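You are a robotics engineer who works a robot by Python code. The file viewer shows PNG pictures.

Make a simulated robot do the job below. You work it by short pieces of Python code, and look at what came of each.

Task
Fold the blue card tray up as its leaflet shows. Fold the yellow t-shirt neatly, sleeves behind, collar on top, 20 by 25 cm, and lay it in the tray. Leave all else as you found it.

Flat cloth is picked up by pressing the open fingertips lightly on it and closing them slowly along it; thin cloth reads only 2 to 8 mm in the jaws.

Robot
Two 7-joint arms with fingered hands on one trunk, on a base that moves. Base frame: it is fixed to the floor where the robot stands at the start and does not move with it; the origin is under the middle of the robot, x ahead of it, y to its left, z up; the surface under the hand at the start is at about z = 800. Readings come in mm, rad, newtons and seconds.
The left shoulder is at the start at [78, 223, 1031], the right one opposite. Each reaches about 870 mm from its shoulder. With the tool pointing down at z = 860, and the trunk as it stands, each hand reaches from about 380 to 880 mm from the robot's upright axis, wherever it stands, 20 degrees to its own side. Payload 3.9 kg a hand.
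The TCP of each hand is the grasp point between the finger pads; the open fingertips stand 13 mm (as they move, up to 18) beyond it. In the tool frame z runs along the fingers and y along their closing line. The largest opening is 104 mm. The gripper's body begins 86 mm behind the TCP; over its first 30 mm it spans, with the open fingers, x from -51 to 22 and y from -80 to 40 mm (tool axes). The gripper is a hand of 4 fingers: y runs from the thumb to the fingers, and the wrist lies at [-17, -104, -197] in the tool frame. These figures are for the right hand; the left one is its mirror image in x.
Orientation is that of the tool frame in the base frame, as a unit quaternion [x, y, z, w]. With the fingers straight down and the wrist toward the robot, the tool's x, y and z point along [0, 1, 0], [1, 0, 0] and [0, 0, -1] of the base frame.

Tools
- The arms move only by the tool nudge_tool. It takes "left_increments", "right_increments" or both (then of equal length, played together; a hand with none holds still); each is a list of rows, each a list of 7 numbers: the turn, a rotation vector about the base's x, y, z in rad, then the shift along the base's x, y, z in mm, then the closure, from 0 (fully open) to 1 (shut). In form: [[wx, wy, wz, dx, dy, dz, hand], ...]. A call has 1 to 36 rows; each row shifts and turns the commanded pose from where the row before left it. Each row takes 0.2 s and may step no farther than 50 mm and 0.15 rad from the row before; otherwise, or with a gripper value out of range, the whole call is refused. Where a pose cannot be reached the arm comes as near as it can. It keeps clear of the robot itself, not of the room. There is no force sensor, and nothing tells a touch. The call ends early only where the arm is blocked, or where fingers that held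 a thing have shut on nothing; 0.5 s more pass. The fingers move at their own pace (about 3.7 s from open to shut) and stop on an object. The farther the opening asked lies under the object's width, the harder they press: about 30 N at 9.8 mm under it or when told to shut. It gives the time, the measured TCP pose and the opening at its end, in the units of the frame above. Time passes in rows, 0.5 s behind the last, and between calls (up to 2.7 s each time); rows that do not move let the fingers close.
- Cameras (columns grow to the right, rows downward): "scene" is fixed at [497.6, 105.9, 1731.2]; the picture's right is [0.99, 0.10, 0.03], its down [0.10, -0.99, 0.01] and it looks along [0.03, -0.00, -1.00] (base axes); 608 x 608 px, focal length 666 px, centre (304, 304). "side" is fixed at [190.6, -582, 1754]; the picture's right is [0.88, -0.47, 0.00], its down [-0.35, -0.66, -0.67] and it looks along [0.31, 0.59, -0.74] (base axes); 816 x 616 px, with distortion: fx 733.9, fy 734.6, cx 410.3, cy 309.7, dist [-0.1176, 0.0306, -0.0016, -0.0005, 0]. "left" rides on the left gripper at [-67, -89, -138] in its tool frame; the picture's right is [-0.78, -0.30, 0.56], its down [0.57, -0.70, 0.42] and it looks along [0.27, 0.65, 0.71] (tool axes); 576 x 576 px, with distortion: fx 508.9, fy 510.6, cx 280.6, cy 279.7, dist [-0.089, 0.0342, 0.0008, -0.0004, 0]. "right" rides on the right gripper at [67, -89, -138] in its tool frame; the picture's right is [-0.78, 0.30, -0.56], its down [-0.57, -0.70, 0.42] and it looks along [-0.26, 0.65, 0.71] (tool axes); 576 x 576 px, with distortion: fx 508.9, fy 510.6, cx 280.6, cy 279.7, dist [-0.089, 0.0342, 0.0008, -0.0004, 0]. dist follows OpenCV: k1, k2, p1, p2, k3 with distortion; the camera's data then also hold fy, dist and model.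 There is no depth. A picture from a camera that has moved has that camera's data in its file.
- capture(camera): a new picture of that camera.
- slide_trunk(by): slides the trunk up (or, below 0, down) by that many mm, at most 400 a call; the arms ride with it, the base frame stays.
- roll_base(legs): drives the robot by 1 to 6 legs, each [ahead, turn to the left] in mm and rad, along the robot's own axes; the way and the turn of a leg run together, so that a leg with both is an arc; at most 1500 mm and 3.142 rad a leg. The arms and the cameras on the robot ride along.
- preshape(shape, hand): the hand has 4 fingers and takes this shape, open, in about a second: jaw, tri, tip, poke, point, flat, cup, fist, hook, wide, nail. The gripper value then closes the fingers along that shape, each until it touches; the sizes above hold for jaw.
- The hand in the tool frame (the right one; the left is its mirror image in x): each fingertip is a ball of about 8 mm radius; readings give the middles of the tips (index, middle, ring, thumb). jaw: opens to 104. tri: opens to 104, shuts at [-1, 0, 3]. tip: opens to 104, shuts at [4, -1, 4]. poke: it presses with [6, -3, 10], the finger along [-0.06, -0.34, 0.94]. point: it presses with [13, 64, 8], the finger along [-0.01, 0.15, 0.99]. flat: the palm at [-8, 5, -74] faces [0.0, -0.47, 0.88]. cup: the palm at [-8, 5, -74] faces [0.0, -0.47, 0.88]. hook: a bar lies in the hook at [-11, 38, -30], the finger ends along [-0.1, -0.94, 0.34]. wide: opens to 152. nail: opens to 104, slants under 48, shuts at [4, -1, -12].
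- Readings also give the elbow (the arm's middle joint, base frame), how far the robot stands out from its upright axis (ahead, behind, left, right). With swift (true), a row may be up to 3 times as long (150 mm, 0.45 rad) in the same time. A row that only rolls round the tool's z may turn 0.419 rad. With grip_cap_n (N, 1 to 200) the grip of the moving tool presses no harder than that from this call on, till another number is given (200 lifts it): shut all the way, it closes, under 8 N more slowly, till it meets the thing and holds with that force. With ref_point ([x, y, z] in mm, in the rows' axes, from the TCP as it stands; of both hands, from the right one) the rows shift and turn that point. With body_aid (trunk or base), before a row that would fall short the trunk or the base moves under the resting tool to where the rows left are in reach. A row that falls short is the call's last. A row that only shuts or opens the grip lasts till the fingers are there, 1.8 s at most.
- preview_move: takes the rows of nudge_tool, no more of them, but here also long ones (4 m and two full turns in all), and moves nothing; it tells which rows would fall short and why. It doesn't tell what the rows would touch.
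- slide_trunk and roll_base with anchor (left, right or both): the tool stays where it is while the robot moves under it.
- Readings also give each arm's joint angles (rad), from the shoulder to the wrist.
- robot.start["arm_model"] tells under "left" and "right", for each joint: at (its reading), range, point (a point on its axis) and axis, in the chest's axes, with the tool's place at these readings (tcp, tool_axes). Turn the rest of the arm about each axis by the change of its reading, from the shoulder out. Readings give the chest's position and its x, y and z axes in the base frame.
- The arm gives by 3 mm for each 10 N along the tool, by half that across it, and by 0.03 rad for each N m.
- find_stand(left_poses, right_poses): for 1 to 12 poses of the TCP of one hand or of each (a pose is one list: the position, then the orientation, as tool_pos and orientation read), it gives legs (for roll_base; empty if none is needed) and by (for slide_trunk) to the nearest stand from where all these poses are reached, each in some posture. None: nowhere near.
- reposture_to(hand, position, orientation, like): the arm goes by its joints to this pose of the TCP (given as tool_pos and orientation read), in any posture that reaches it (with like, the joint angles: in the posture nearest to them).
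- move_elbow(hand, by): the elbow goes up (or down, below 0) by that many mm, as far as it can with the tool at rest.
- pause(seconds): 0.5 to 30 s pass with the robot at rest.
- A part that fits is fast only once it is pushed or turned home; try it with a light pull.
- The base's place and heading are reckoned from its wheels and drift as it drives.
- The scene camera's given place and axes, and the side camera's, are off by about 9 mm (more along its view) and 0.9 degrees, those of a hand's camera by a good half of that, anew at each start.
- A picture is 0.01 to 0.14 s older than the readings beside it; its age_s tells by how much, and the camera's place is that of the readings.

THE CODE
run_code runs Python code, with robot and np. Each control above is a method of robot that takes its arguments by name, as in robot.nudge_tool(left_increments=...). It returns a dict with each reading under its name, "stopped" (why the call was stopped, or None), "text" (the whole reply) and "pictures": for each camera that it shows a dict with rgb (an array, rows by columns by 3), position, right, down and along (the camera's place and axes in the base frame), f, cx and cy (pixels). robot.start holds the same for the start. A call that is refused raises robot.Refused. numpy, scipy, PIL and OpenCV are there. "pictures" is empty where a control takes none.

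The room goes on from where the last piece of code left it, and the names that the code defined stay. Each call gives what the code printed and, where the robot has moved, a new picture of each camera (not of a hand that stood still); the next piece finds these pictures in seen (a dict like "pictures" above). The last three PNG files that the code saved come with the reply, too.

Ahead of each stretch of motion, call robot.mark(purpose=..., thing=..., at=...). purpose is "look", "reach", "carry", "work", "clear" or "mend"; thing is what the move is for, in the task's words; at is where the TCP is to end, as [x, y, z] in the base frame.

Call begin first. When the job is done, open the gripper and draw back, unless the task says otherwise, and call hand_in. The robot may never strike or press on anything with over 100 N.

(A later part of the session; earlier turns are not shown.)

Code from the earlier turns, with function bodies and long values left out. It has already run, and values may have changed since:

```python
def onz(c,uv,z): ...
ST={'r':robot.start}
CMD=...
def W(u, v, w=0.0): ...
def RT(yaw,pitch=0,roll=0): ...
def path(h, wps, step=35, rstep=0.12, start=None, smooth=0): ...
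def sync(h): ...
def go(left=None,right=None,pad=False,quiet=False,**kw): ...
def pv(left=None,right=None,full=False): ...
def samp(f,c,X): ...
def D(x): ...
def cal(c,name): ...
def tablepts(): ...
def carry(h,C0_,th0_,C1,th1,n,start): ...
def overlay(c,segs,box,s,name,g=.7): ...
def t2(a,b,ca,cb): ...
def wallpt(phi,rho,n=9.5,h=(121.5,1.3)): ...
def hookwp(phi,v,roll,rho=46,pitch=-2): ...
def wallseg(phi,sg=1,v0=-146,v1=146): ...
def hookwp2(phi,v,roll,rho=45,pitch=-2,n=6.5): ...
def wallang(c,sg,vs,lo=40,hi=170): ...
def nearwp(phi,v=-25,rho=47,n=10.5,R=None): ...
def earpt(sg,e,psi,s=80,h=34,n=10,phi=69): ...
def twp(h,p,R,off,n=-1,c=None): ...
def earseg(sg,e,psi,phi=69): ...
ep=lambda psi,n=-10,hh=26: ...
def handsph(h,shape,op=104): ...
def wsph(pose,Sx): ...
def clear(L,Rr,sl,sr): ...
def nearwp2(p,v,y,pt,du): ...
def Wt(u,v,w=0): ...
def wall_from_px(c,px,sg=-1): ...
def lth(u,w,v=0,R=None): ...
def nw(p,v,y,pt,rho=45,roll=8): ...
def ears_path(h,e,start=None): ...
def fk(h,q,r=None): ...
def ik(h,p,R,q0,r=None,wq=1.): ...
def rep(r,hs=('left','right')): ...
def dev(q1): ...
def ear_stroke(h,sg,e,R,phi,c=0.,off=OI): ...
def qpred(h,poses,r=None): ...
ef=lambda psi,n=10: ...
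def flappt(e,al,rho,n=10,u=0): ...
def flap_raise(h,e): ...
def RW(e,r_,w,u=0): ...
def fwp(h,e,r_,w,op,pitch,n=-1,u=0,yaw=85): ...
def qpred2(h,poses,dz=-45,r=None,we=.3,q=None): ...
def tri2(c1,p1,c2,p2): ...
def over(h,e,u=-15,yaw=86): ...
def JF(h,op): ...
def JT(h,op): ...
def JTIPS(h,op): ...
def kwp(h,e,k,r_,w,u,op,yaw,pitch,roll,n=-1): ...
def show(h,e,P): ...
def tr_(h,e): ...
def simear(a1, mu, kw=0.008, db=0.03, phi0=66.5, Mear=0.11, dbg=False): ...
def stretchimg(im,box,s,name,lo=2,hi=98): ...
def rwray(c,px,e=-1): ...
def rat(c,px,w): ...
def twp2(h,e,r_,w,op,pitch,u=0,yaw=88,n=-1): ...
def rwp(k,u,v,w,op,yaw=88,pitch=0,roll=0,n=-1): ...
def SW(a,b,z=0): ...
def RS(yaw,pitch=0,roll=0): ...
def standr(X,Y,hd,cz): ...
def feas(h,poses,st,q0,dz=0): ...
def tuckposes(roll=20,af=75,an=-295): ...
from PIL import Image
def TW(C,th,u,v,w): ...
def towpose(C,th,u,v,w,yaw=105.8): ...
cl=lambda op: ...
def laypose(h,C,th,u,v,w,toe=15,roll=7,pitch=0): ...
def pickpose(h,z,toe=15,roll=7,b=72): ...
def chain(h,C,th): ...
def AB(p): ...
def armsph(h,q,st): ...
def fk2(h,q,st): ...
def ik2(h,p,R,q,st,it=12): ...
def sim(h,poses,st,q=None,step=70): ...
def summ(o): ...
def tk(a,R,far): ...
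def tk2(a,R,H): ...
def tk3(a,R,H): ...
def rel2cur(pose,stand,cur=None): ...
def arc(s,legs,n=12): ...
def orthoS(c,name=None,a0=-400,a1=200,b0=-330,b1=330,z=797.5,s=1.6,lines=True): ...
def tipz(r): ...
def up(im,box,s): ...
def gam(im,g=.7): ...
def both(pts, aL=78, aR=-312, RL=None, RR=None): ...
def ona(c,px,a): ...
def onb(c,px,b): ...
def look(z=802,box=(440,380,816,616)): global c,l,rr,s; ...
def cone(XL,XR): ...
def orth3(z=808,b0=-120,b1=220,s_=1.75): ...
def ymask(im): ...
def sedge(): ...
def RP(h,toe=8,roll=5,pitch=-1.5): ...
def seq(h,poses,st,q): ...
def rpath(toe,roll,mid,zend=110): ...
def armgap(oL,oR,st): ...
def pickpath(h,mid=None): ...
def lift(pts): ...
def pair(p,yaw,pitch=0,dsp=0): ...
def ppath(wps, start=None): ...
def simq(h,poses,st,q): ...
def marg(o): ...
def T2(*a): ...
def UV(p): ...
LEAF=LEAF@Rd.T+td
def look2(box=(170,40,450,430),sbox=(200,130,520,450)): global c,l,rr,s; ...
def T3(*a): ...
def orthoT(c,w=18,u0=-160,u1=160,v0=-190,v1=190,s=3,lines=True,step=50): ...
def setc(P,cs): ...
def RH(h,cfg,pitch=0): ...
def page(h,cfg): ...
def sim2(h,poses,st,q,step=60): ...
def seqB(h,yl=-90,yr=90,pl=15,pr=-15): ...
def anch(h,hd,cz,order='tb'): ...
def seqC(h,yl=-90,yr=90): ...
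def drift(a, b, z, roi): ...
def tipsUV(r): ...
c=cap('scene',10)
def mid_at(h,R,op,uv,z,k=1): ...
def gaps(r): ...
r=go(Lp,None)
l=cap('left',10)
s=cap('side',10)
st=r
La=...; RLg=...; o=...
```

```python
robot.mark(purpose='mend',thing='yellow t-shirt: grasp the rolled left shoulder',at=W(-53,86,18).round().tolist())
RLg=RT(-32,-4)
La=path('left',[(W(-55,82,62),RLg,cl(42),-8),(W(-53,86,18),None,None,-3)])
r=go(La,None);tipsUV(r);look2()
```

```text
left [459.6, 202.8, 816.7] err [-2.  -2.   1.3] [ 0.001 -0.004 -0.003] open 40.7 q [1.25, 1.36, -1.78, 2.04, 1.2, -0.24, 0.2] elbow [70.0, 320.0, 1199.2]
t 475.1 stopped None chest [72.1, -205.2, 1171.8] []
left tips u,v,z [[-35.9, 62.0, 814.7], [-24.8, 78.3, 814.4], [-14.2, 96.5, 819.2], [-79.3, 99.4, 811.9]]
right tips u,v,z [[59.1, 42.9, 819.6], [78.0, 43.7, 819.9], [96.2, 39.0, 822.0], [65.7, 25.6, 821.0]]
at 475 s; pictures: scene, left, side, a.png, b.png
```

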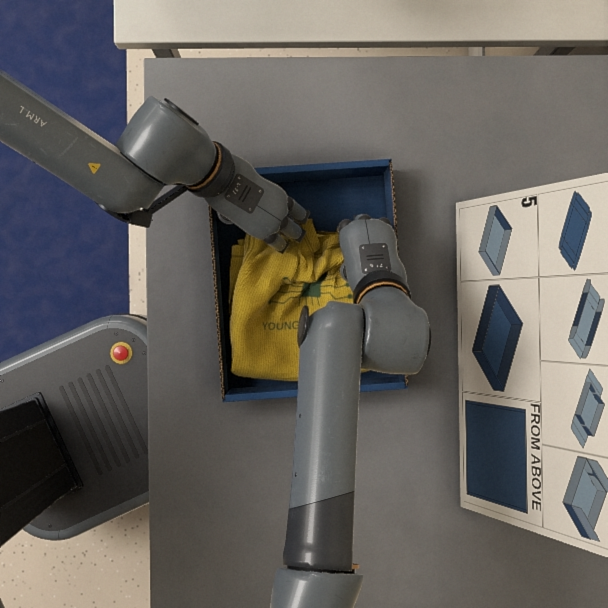

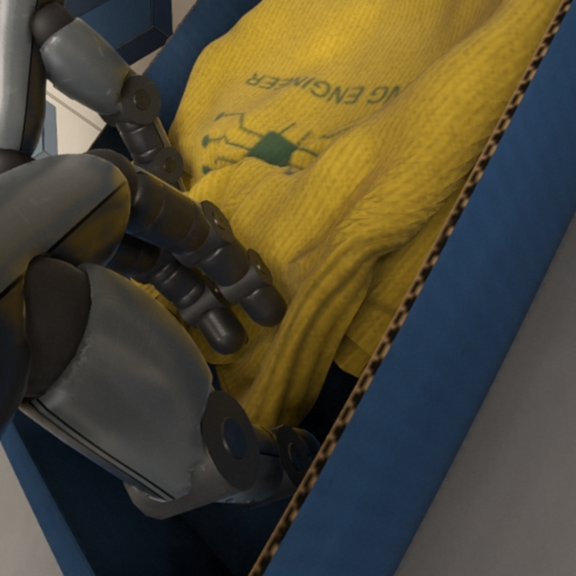

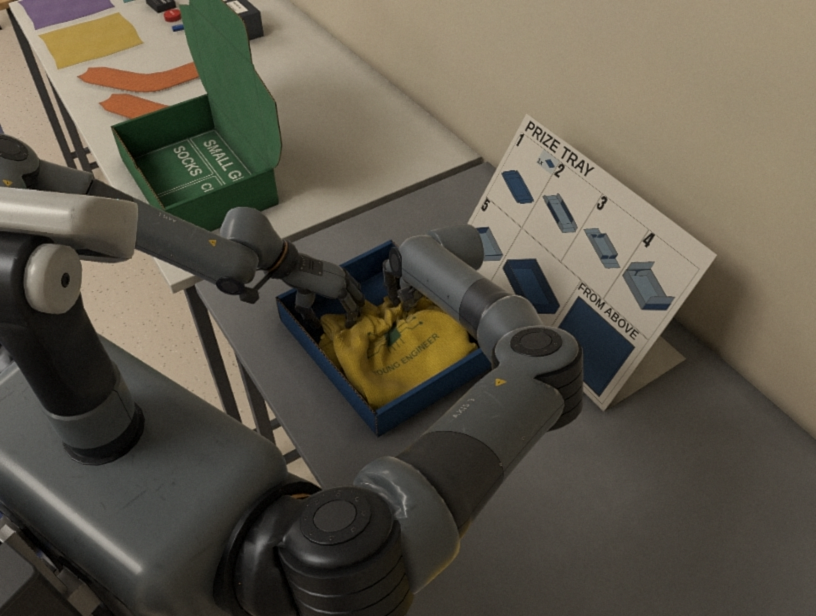

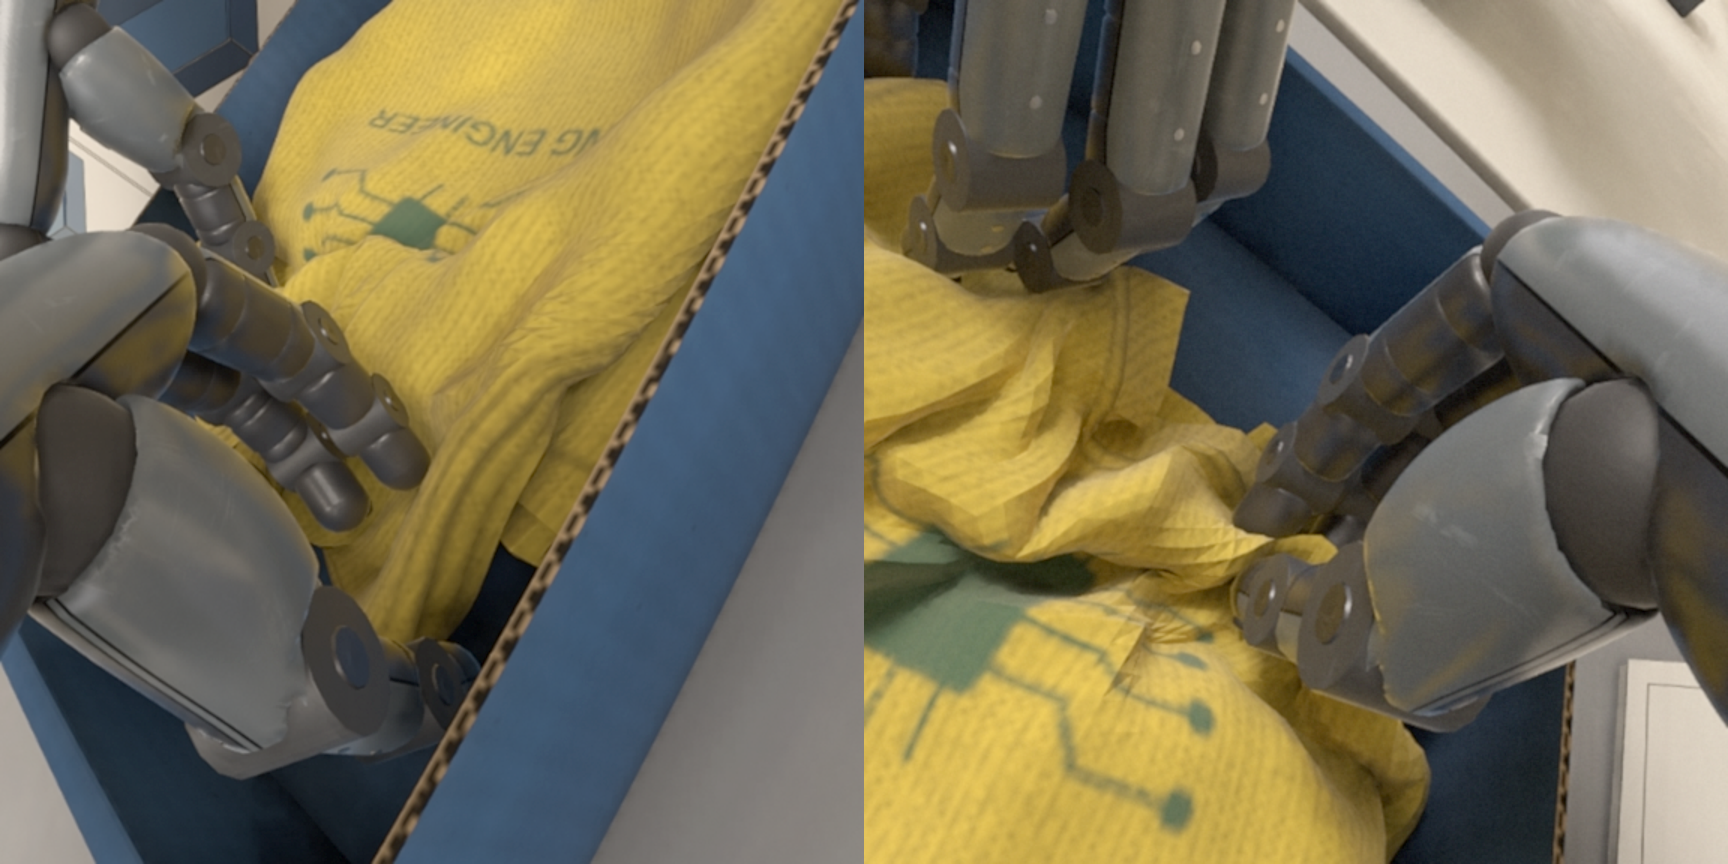

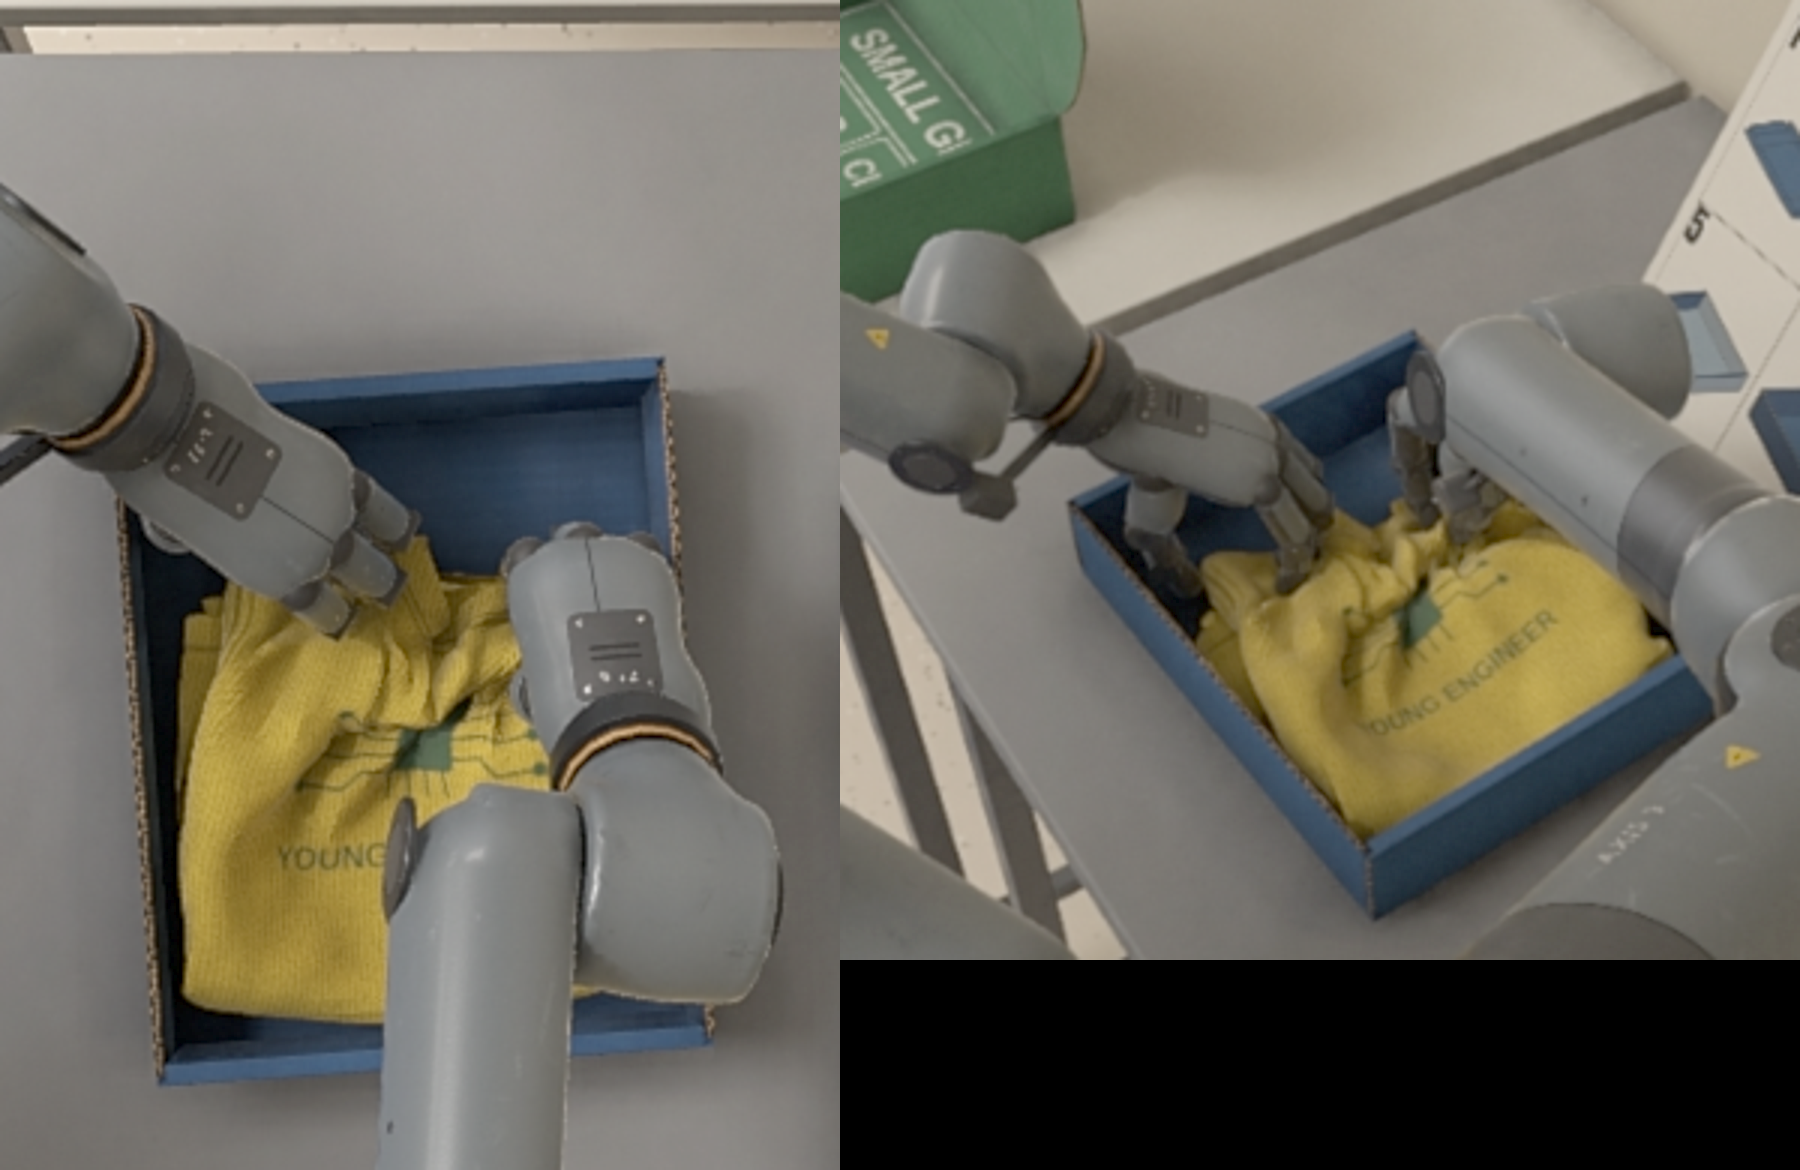

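```python
Lp=path('left',[(W(-50,84,20.5),None,1,-9),(None,None,None,-2)])
r=go(Lp,None);gaps(r);tipsUV(r)
robot.mark(purpose='mend',thing='yellow t-shirt: turn its top half back over the near wall',at=W(-120,10,160).round().tolist())
Lp=path('left',[(W(-62,78,58),RT(-44),None,-3),(W(-88,52,112),RT(-68),None,-4),(W(-118,12,160),RT(-84),None,-4)],smooth=1)
Rp=path('right',[(W(68,32,50),RT(90,0),None,-3),(W(70,12,95),RT(90,-2),None,-4),(W(70,-22,135),RT(90,-5),None,-4)],smooth=1)
o=qpred('left',Lp)
r=go(Lp,Rp);gaps(r);look2()
```

```text
left [463.8, 202.0, 817.9] err [-1.  -1.2  0. ] [ 0.003 -0.003 -0.002] open 6.8 q [1.25, 1.35, -1.78, 2.03, 1.2, -0.25, 0.21] elbow [73.0, 320.1, 1198.0]
t 478.7 stopped None chest [72.2, -205.1, 1171.7] []
left gaps [0.9 3.3] 6.8
right gaps [2.5 5.9] 7.0
left tips u,v,z [[-45.1, 69.0, 814.9], [-35.6, 86.0, 816.3], [-29.9, 105.2, 818.5], [-54.5, 82.6, 818.1]]
right tips u,v,z [[59.2, 43.0, 819.4], [78.1, 43.8, 819.7], [96.3, 39.1, 821.8], [65.8, 25.7, 820.8]]
left qmin [1.3, 1.35, -1.75, 2.04, 1.48, -1.01, -1.05, 0.0] 
     qmax [1.4, 1.41, -1.37, 2.12, 2.25, -0.32, -0.06, 0.02]
left [407.0, 121.5, 957.1] err [ 0.2 -1.5 -0.3] [ 0.002 -0.002  0.002] open 6.8 q [1.5, 1.41, -1.48, 2.12, 2.29, -0.97, -1.07] elbow [71.9, 312.0, 1253.9]
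right [594.8, 112.0, 931.2] err [-2.8 -1.7 -1.2] [0.001 0.004 0.004] open 6.8 q [1.47, 0.84, -1.49, 1.66, 1.75, -0.62, -0.19] elbow [546.1, -337.9, 1201.9]
t 481.4 stopped None chest [73.1, -205.0, 1171.1] []
left gaps [0.9 3.3] 6.8
right gaps [3.2 4.3] 6.8
at 482 s; pictures: scene, right, left, side, a.png, b.png
```

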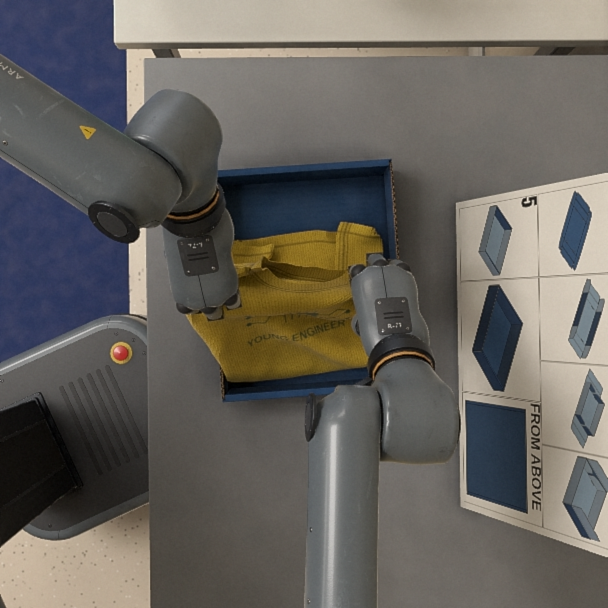

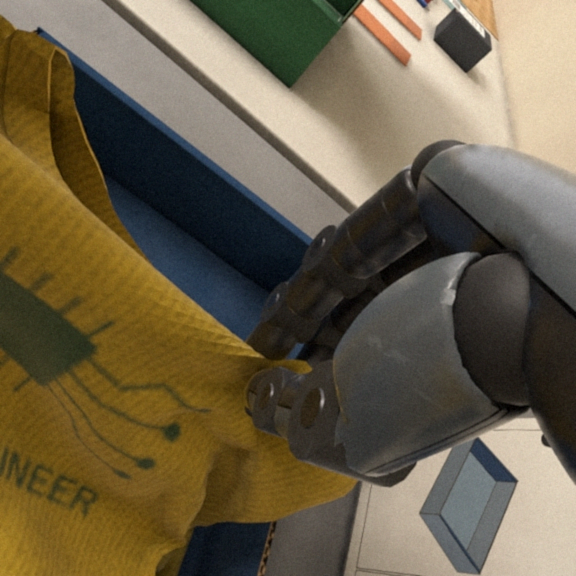

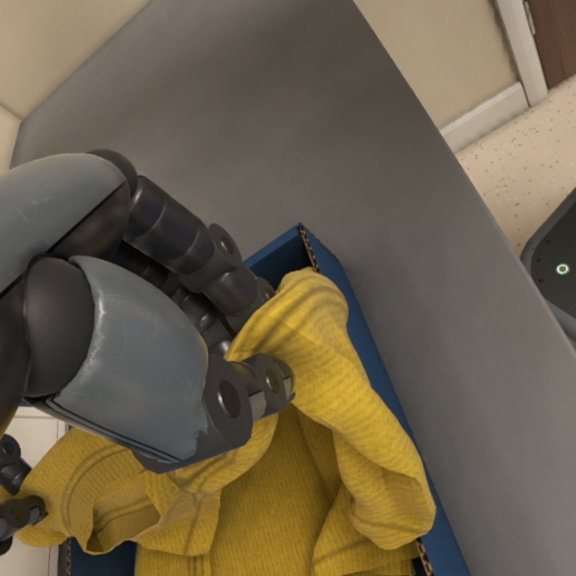

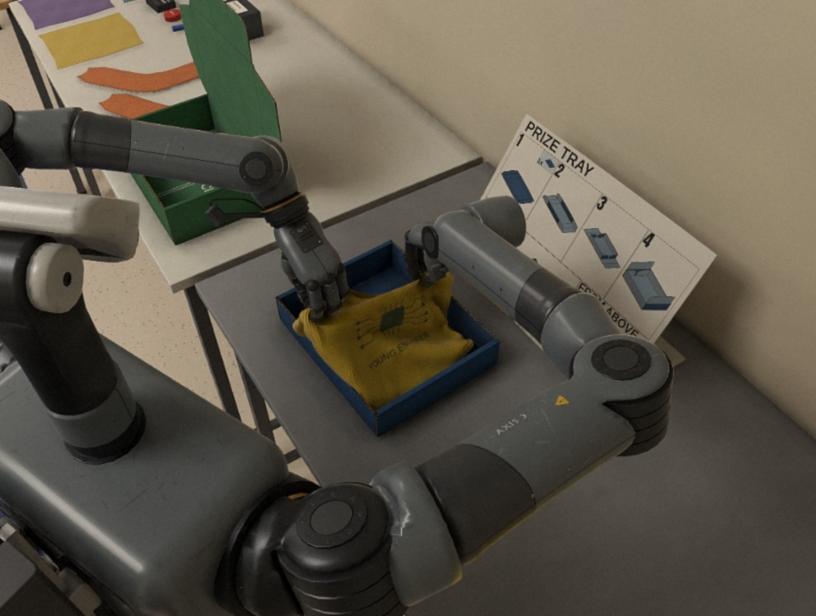

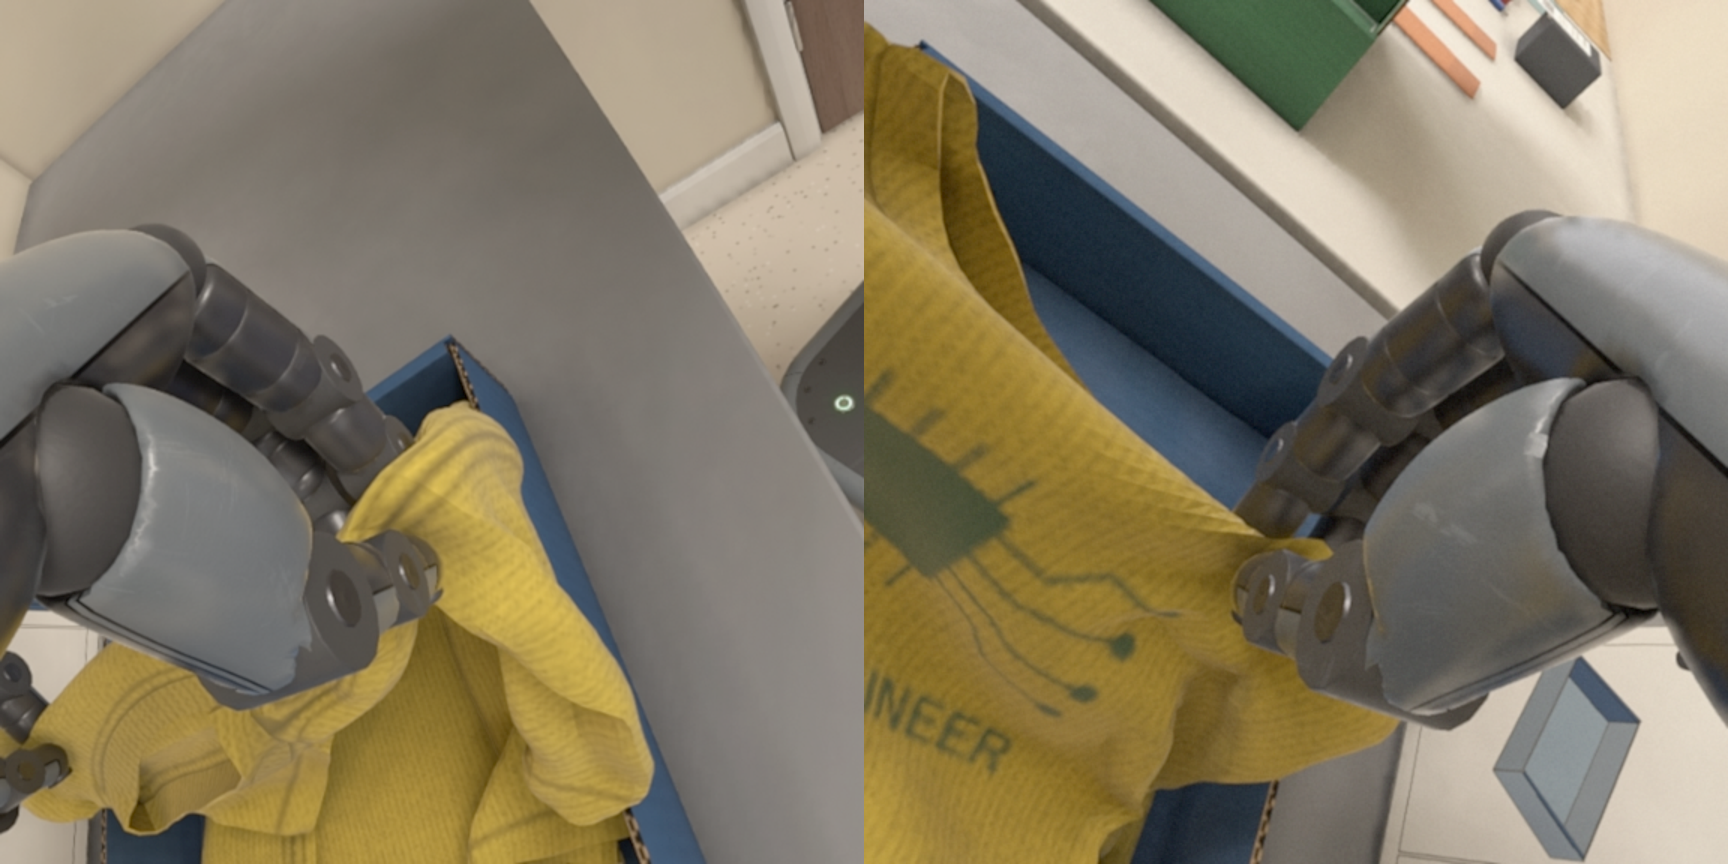

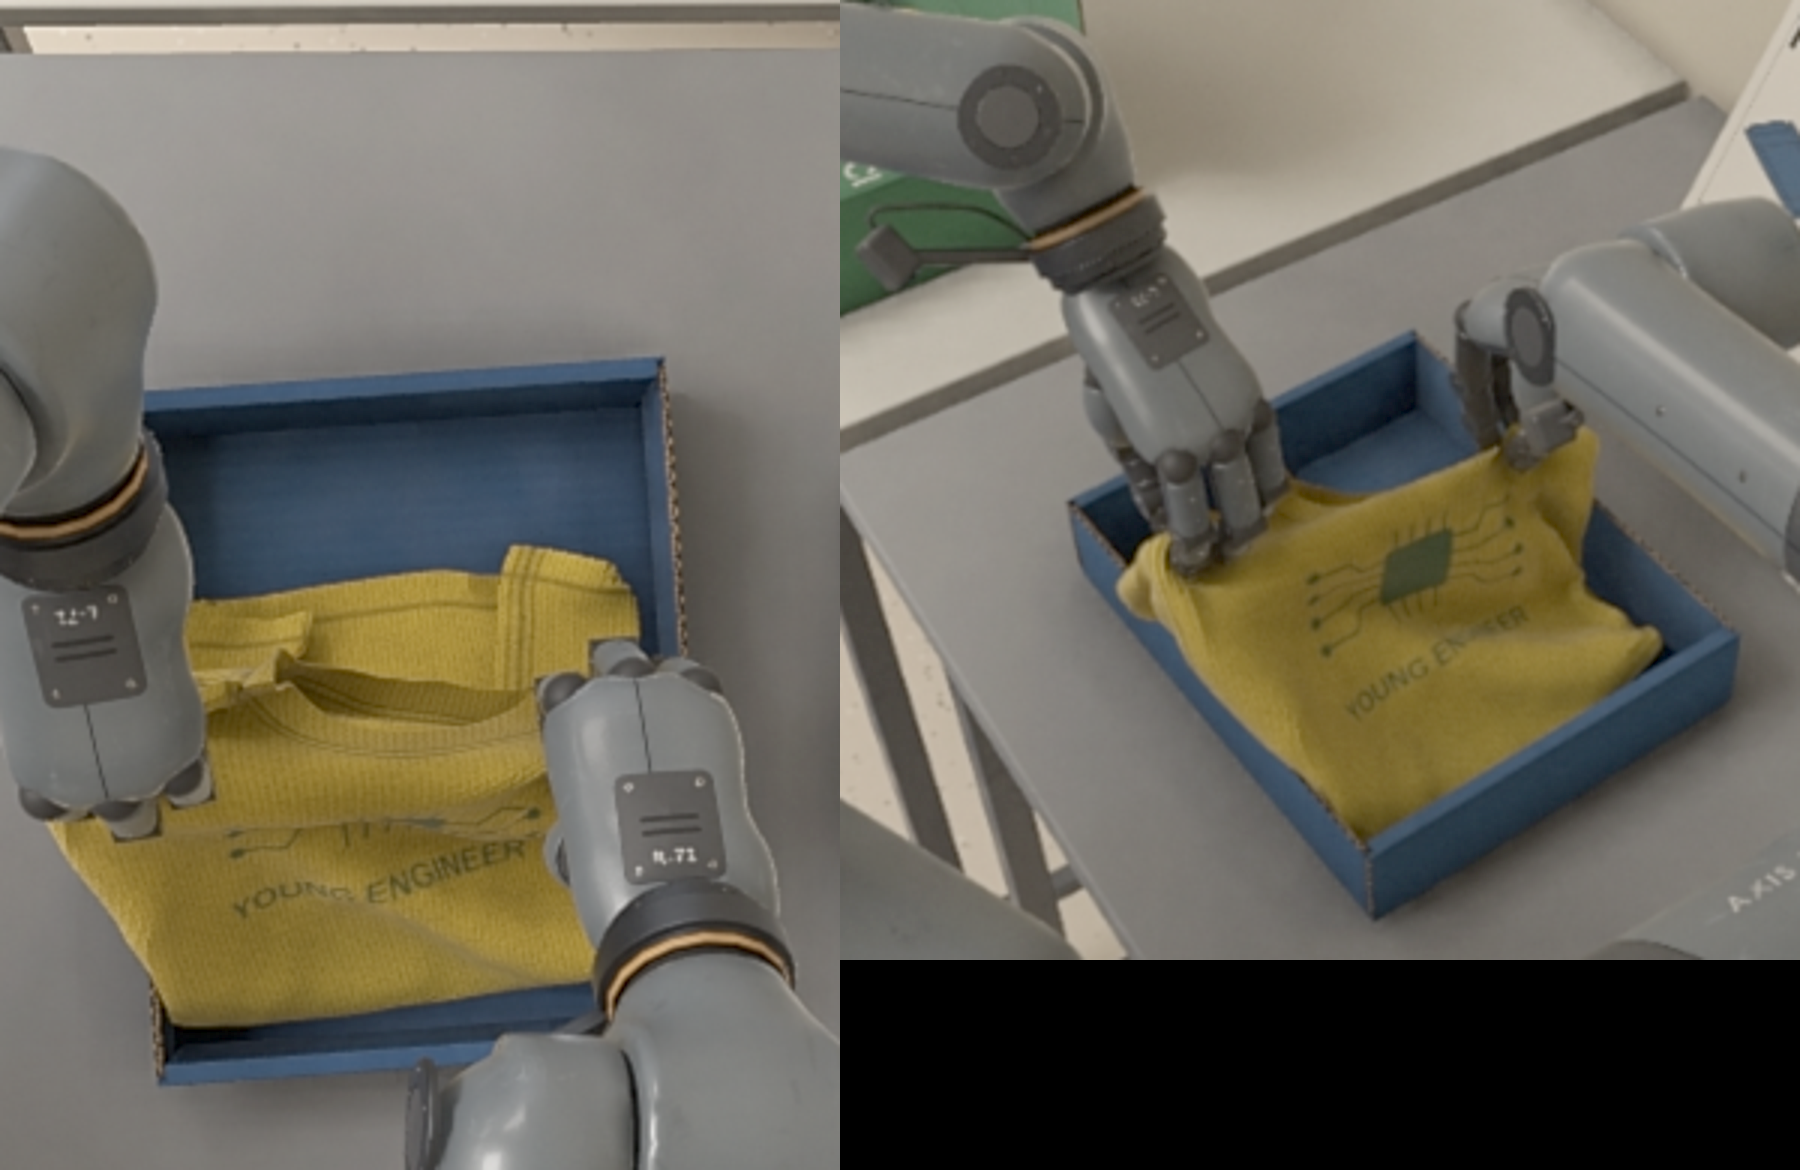

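```python
robot.mark(purpose='mend',thing='yellow t-shirt: lay its top half face down outside the tray',at=W(-104,-285,70).round().tolist())
Lp=path('left',[(W(-110,-55,192),RT(-90,2),None,-3),(W(-108,-135,206),RT(-90,6),None,-3),(W(-106,-225,165),RT(-90,10),None,-4),(W(-104,-278,85),RT(-90,12),None,-4)],smooth=1)
Rp=path('right',[(W(70,-72,160),RT(90,-10),None,-3),(W(70,-138,170),RT(90,-18),None,-3),(W(70,-208,135),RT(90,-27),None,-4),(W(70,-246,72),RT(90,-32),None,-4)],smooth=1)
oL=qpred('left',Lp);oR=qpred('right',Rp);print(armgap(oL,oR,r))
def leafgap(h,o):
    return [int((np.linalg.norm(armsph(h,q[:7],ST['r'])[:,None,:3]-LEAF[None],axis=2)-armsph(h,q[:7],ST['r'])[:,3:]).min()) for q in o]
print(leafgap('right',oR));pv(Lp,Rp)
```

```text
left qmin [1.53, 0.48, -1.72, 1.98, 1.75, -0.99, -1.03, 0.0] 
     qmax [1.81, 1.37, -1.45, 2.17, 2.28, -0.66, -0.21, 0.0]
right qmin [0.56, 0.91, -1.47, 1.71, 1.77, -0.64, -1.47, 0.0] 
     qmax [1.46, 1.41, -0.82, 1.98, 2.63, -0.51, -0.21, 0.0]
[111, 105, 100, 97, 95, 93, 90, 88, 85, 83, 81, 79, 78, 76]
[157, 160, 163, 165, 166, 167, 164, 159, 155, 150, 143, 134, 127, 119]
every row is in reach
left fingertips at the last pose, as now bent (base frame): [[451.0, -177.0, 876.0], [469.0, -173.0, 878.0], [488.0, -166.0, 882.0], [455.0, -161.0, 883.0]]
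right fingertips at the last pose, as now bent (base frame): [[617.0, -100.0, 870.0], [636.0, -98.0, 871.0], [656.0, -100.0, 871.0], [626.0, -114.0, 864.0]]
at 482 s; pictures: scene, side
```

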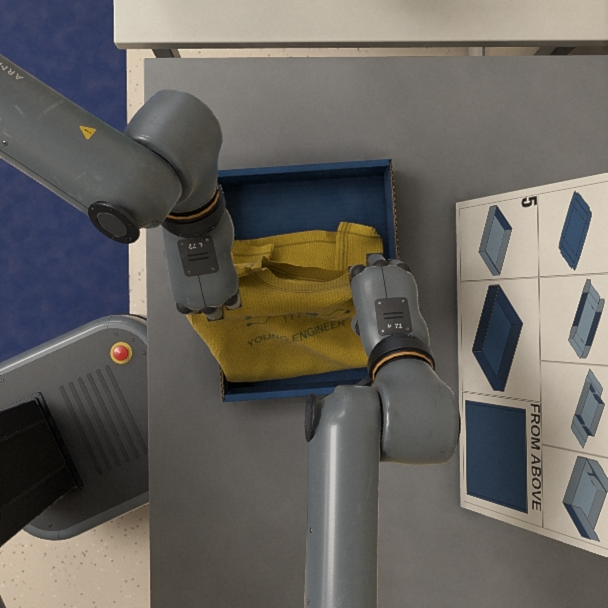

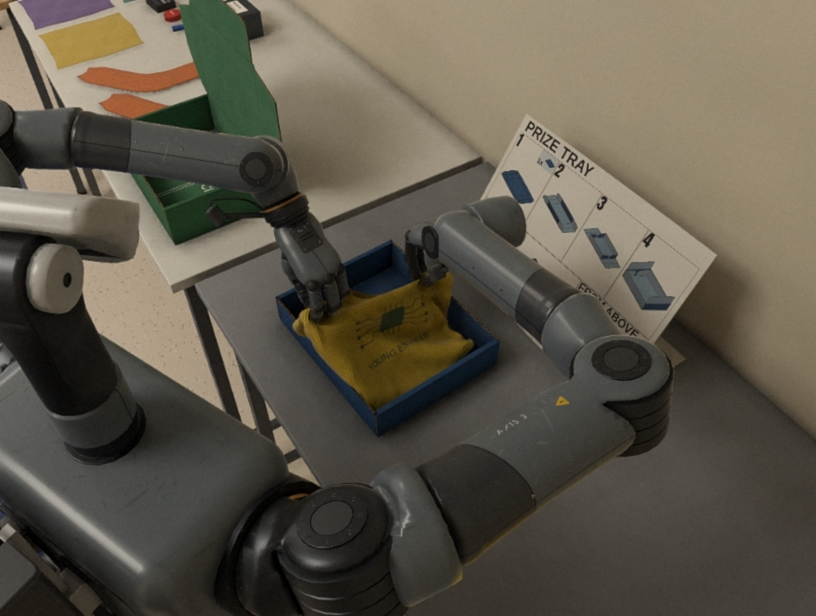

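```python
r=go(Lp,Rp);gaps(r);look2((170,140,450,530),(260,200,580,520))
```

```text
left [458.6, -163.7, 882.7] err [ 0.3 -1.   0.3] [ 0.007  0.001 -0.003] open 6.8 q [1.78, 0.47, -1.72, 1.97, 1.75, -0.67, -0.21] elbow [299.0, 165.0, 1256.0]
right [625.4, -110.6, 868.2] err [-1.3 -2.2 -1.2] [-0.     0.004  0.002] open 6.3 q [0.45, 1.3, -0.68, 1.82, 2.49, -0.67, -1.38] elbow [458.0, -552.1, 1103.0]
t 485.1 stopped None chest [73.4, -205.1, 1171.2] []
left gaps [0.9 3.3] 6.8
right gaps [1.5 4.3] 6.3
at 485 s; pictures: scene, right, left, side, a.png, b.png
```

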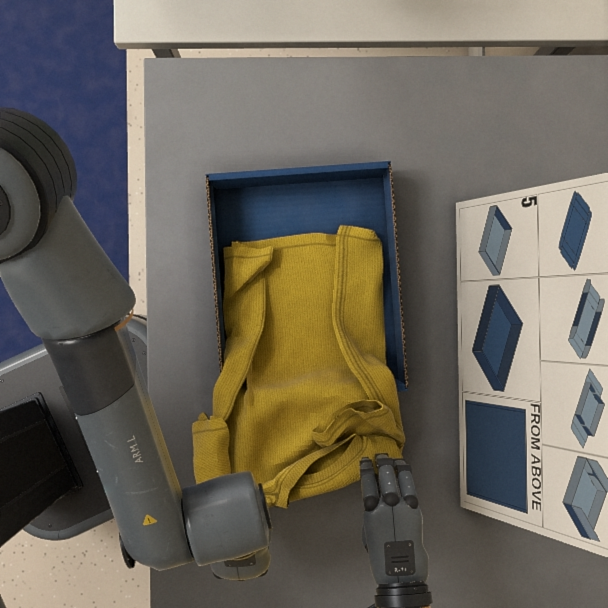

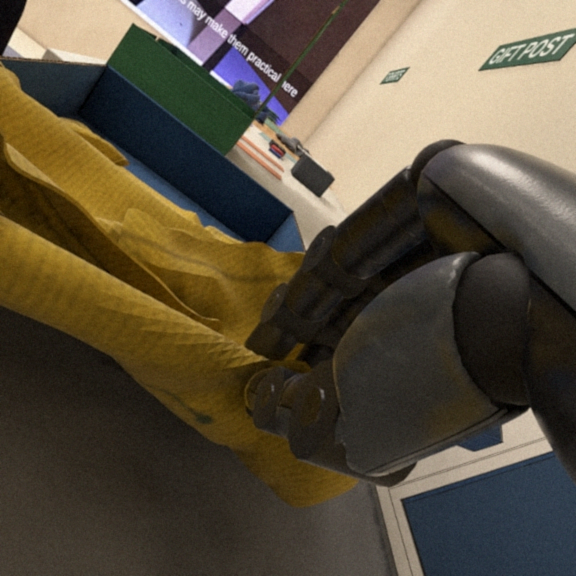

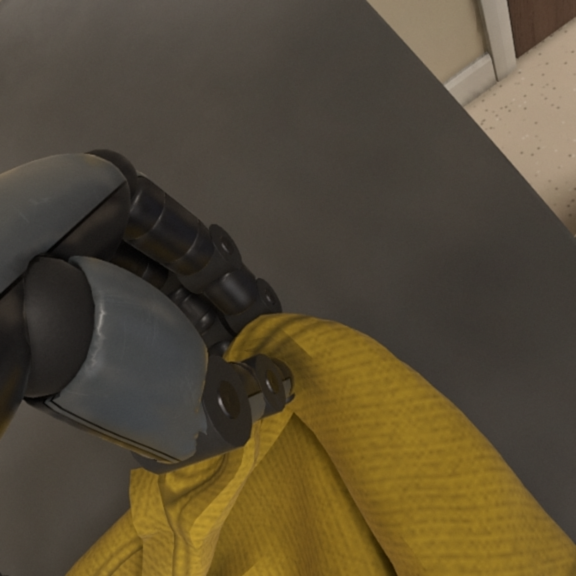

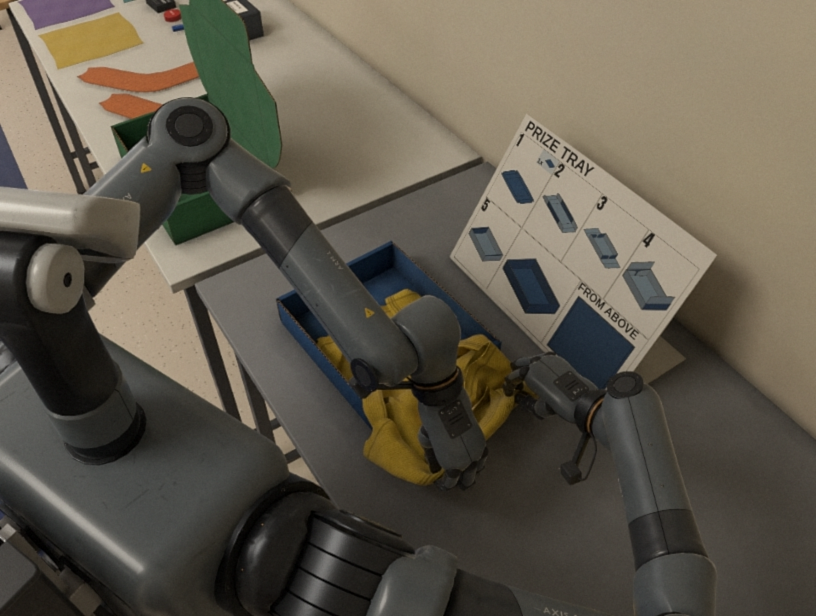

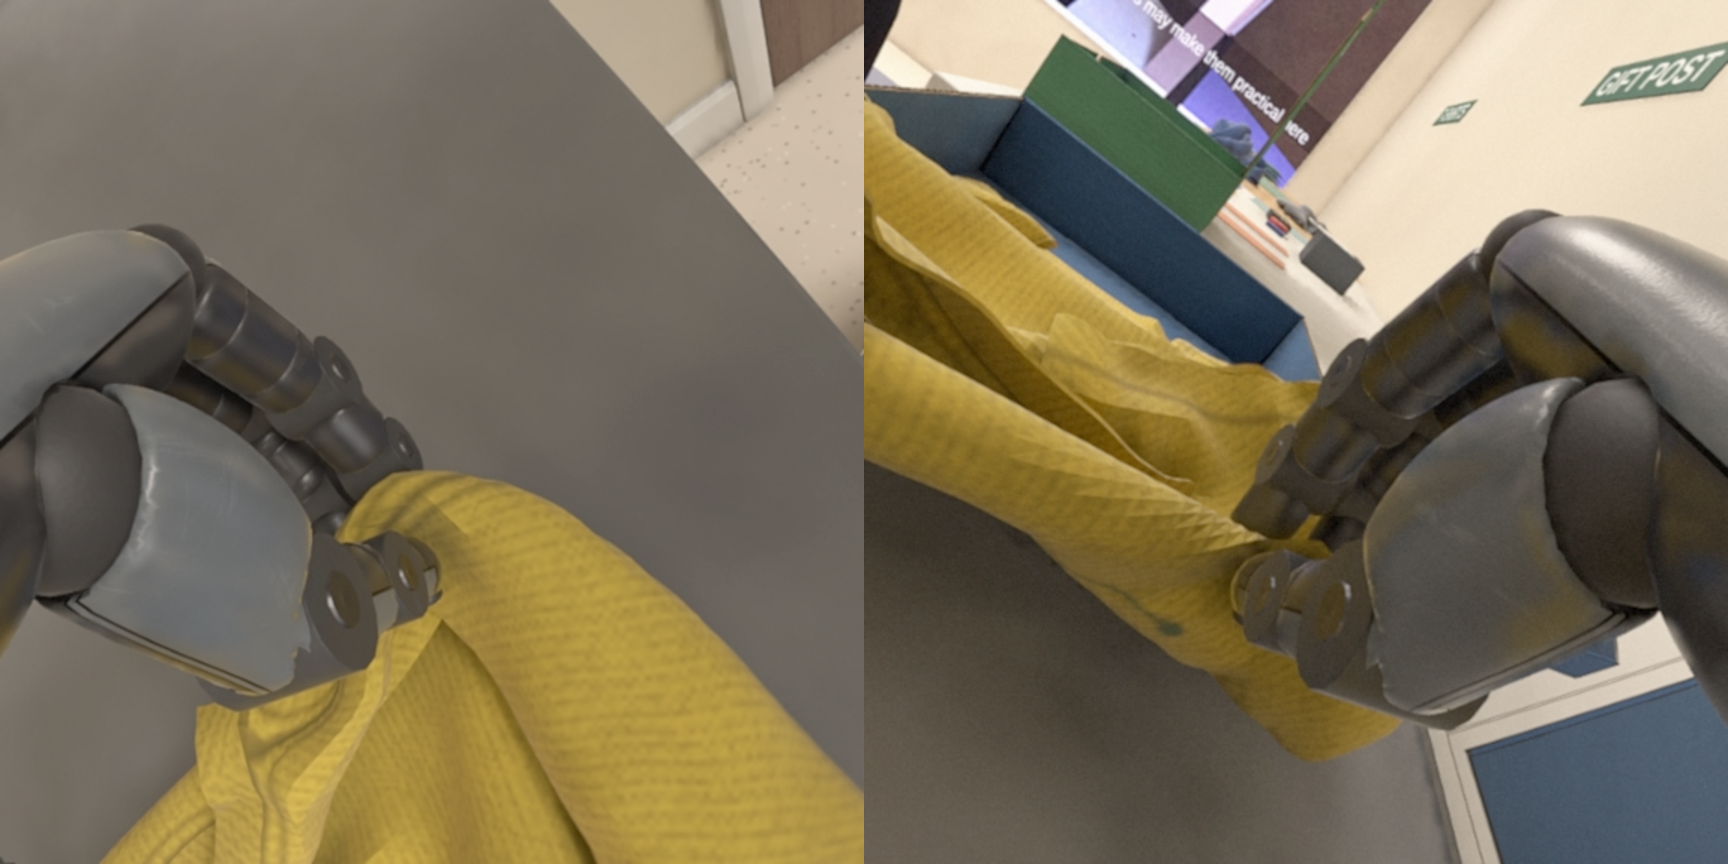

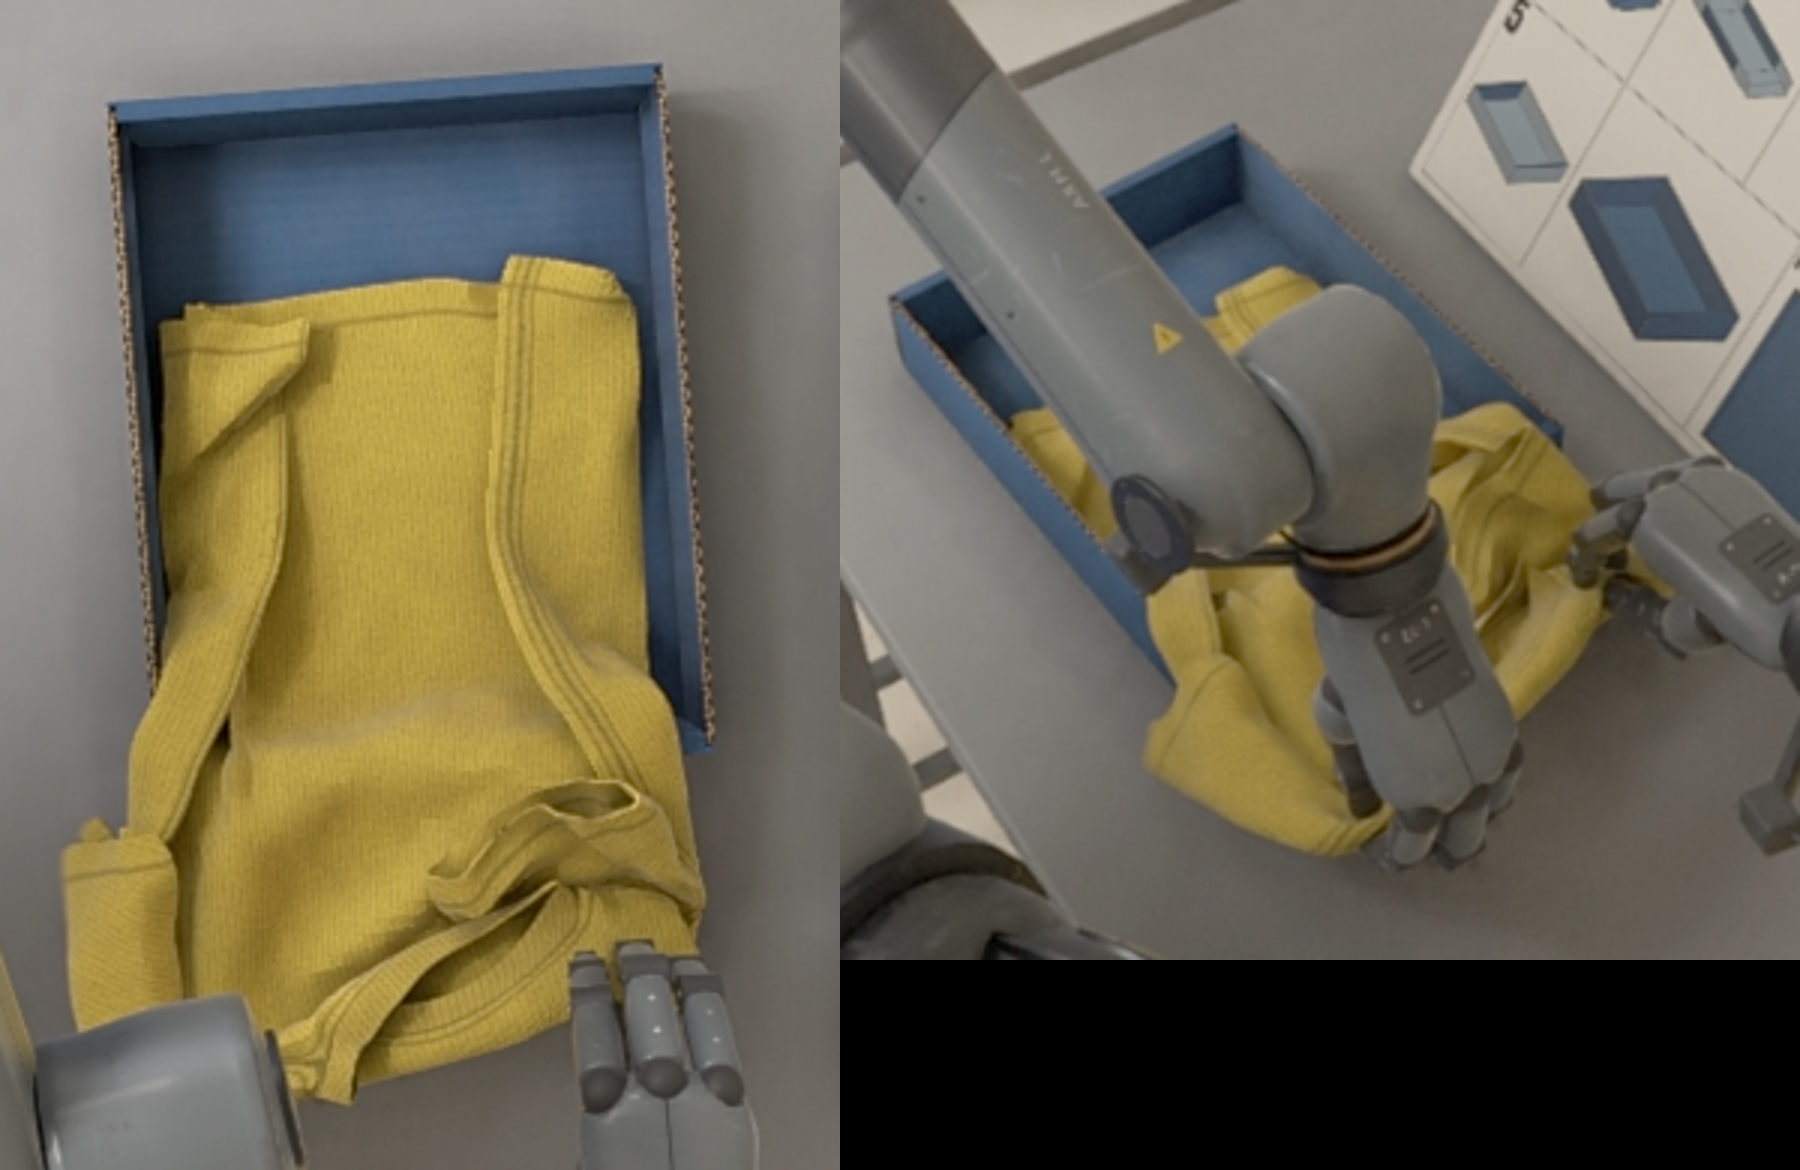

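```python
A=orthoT(c,8,-200,160,-340,110,2.4,step=20);B=orthoT(c,62,-200,160,-340,110,2.4,step=20)
Image.fromarray(gam(np.hstack([A,B]))).save('c.png')
```

```text
at 485 s; pictures: c.png
```

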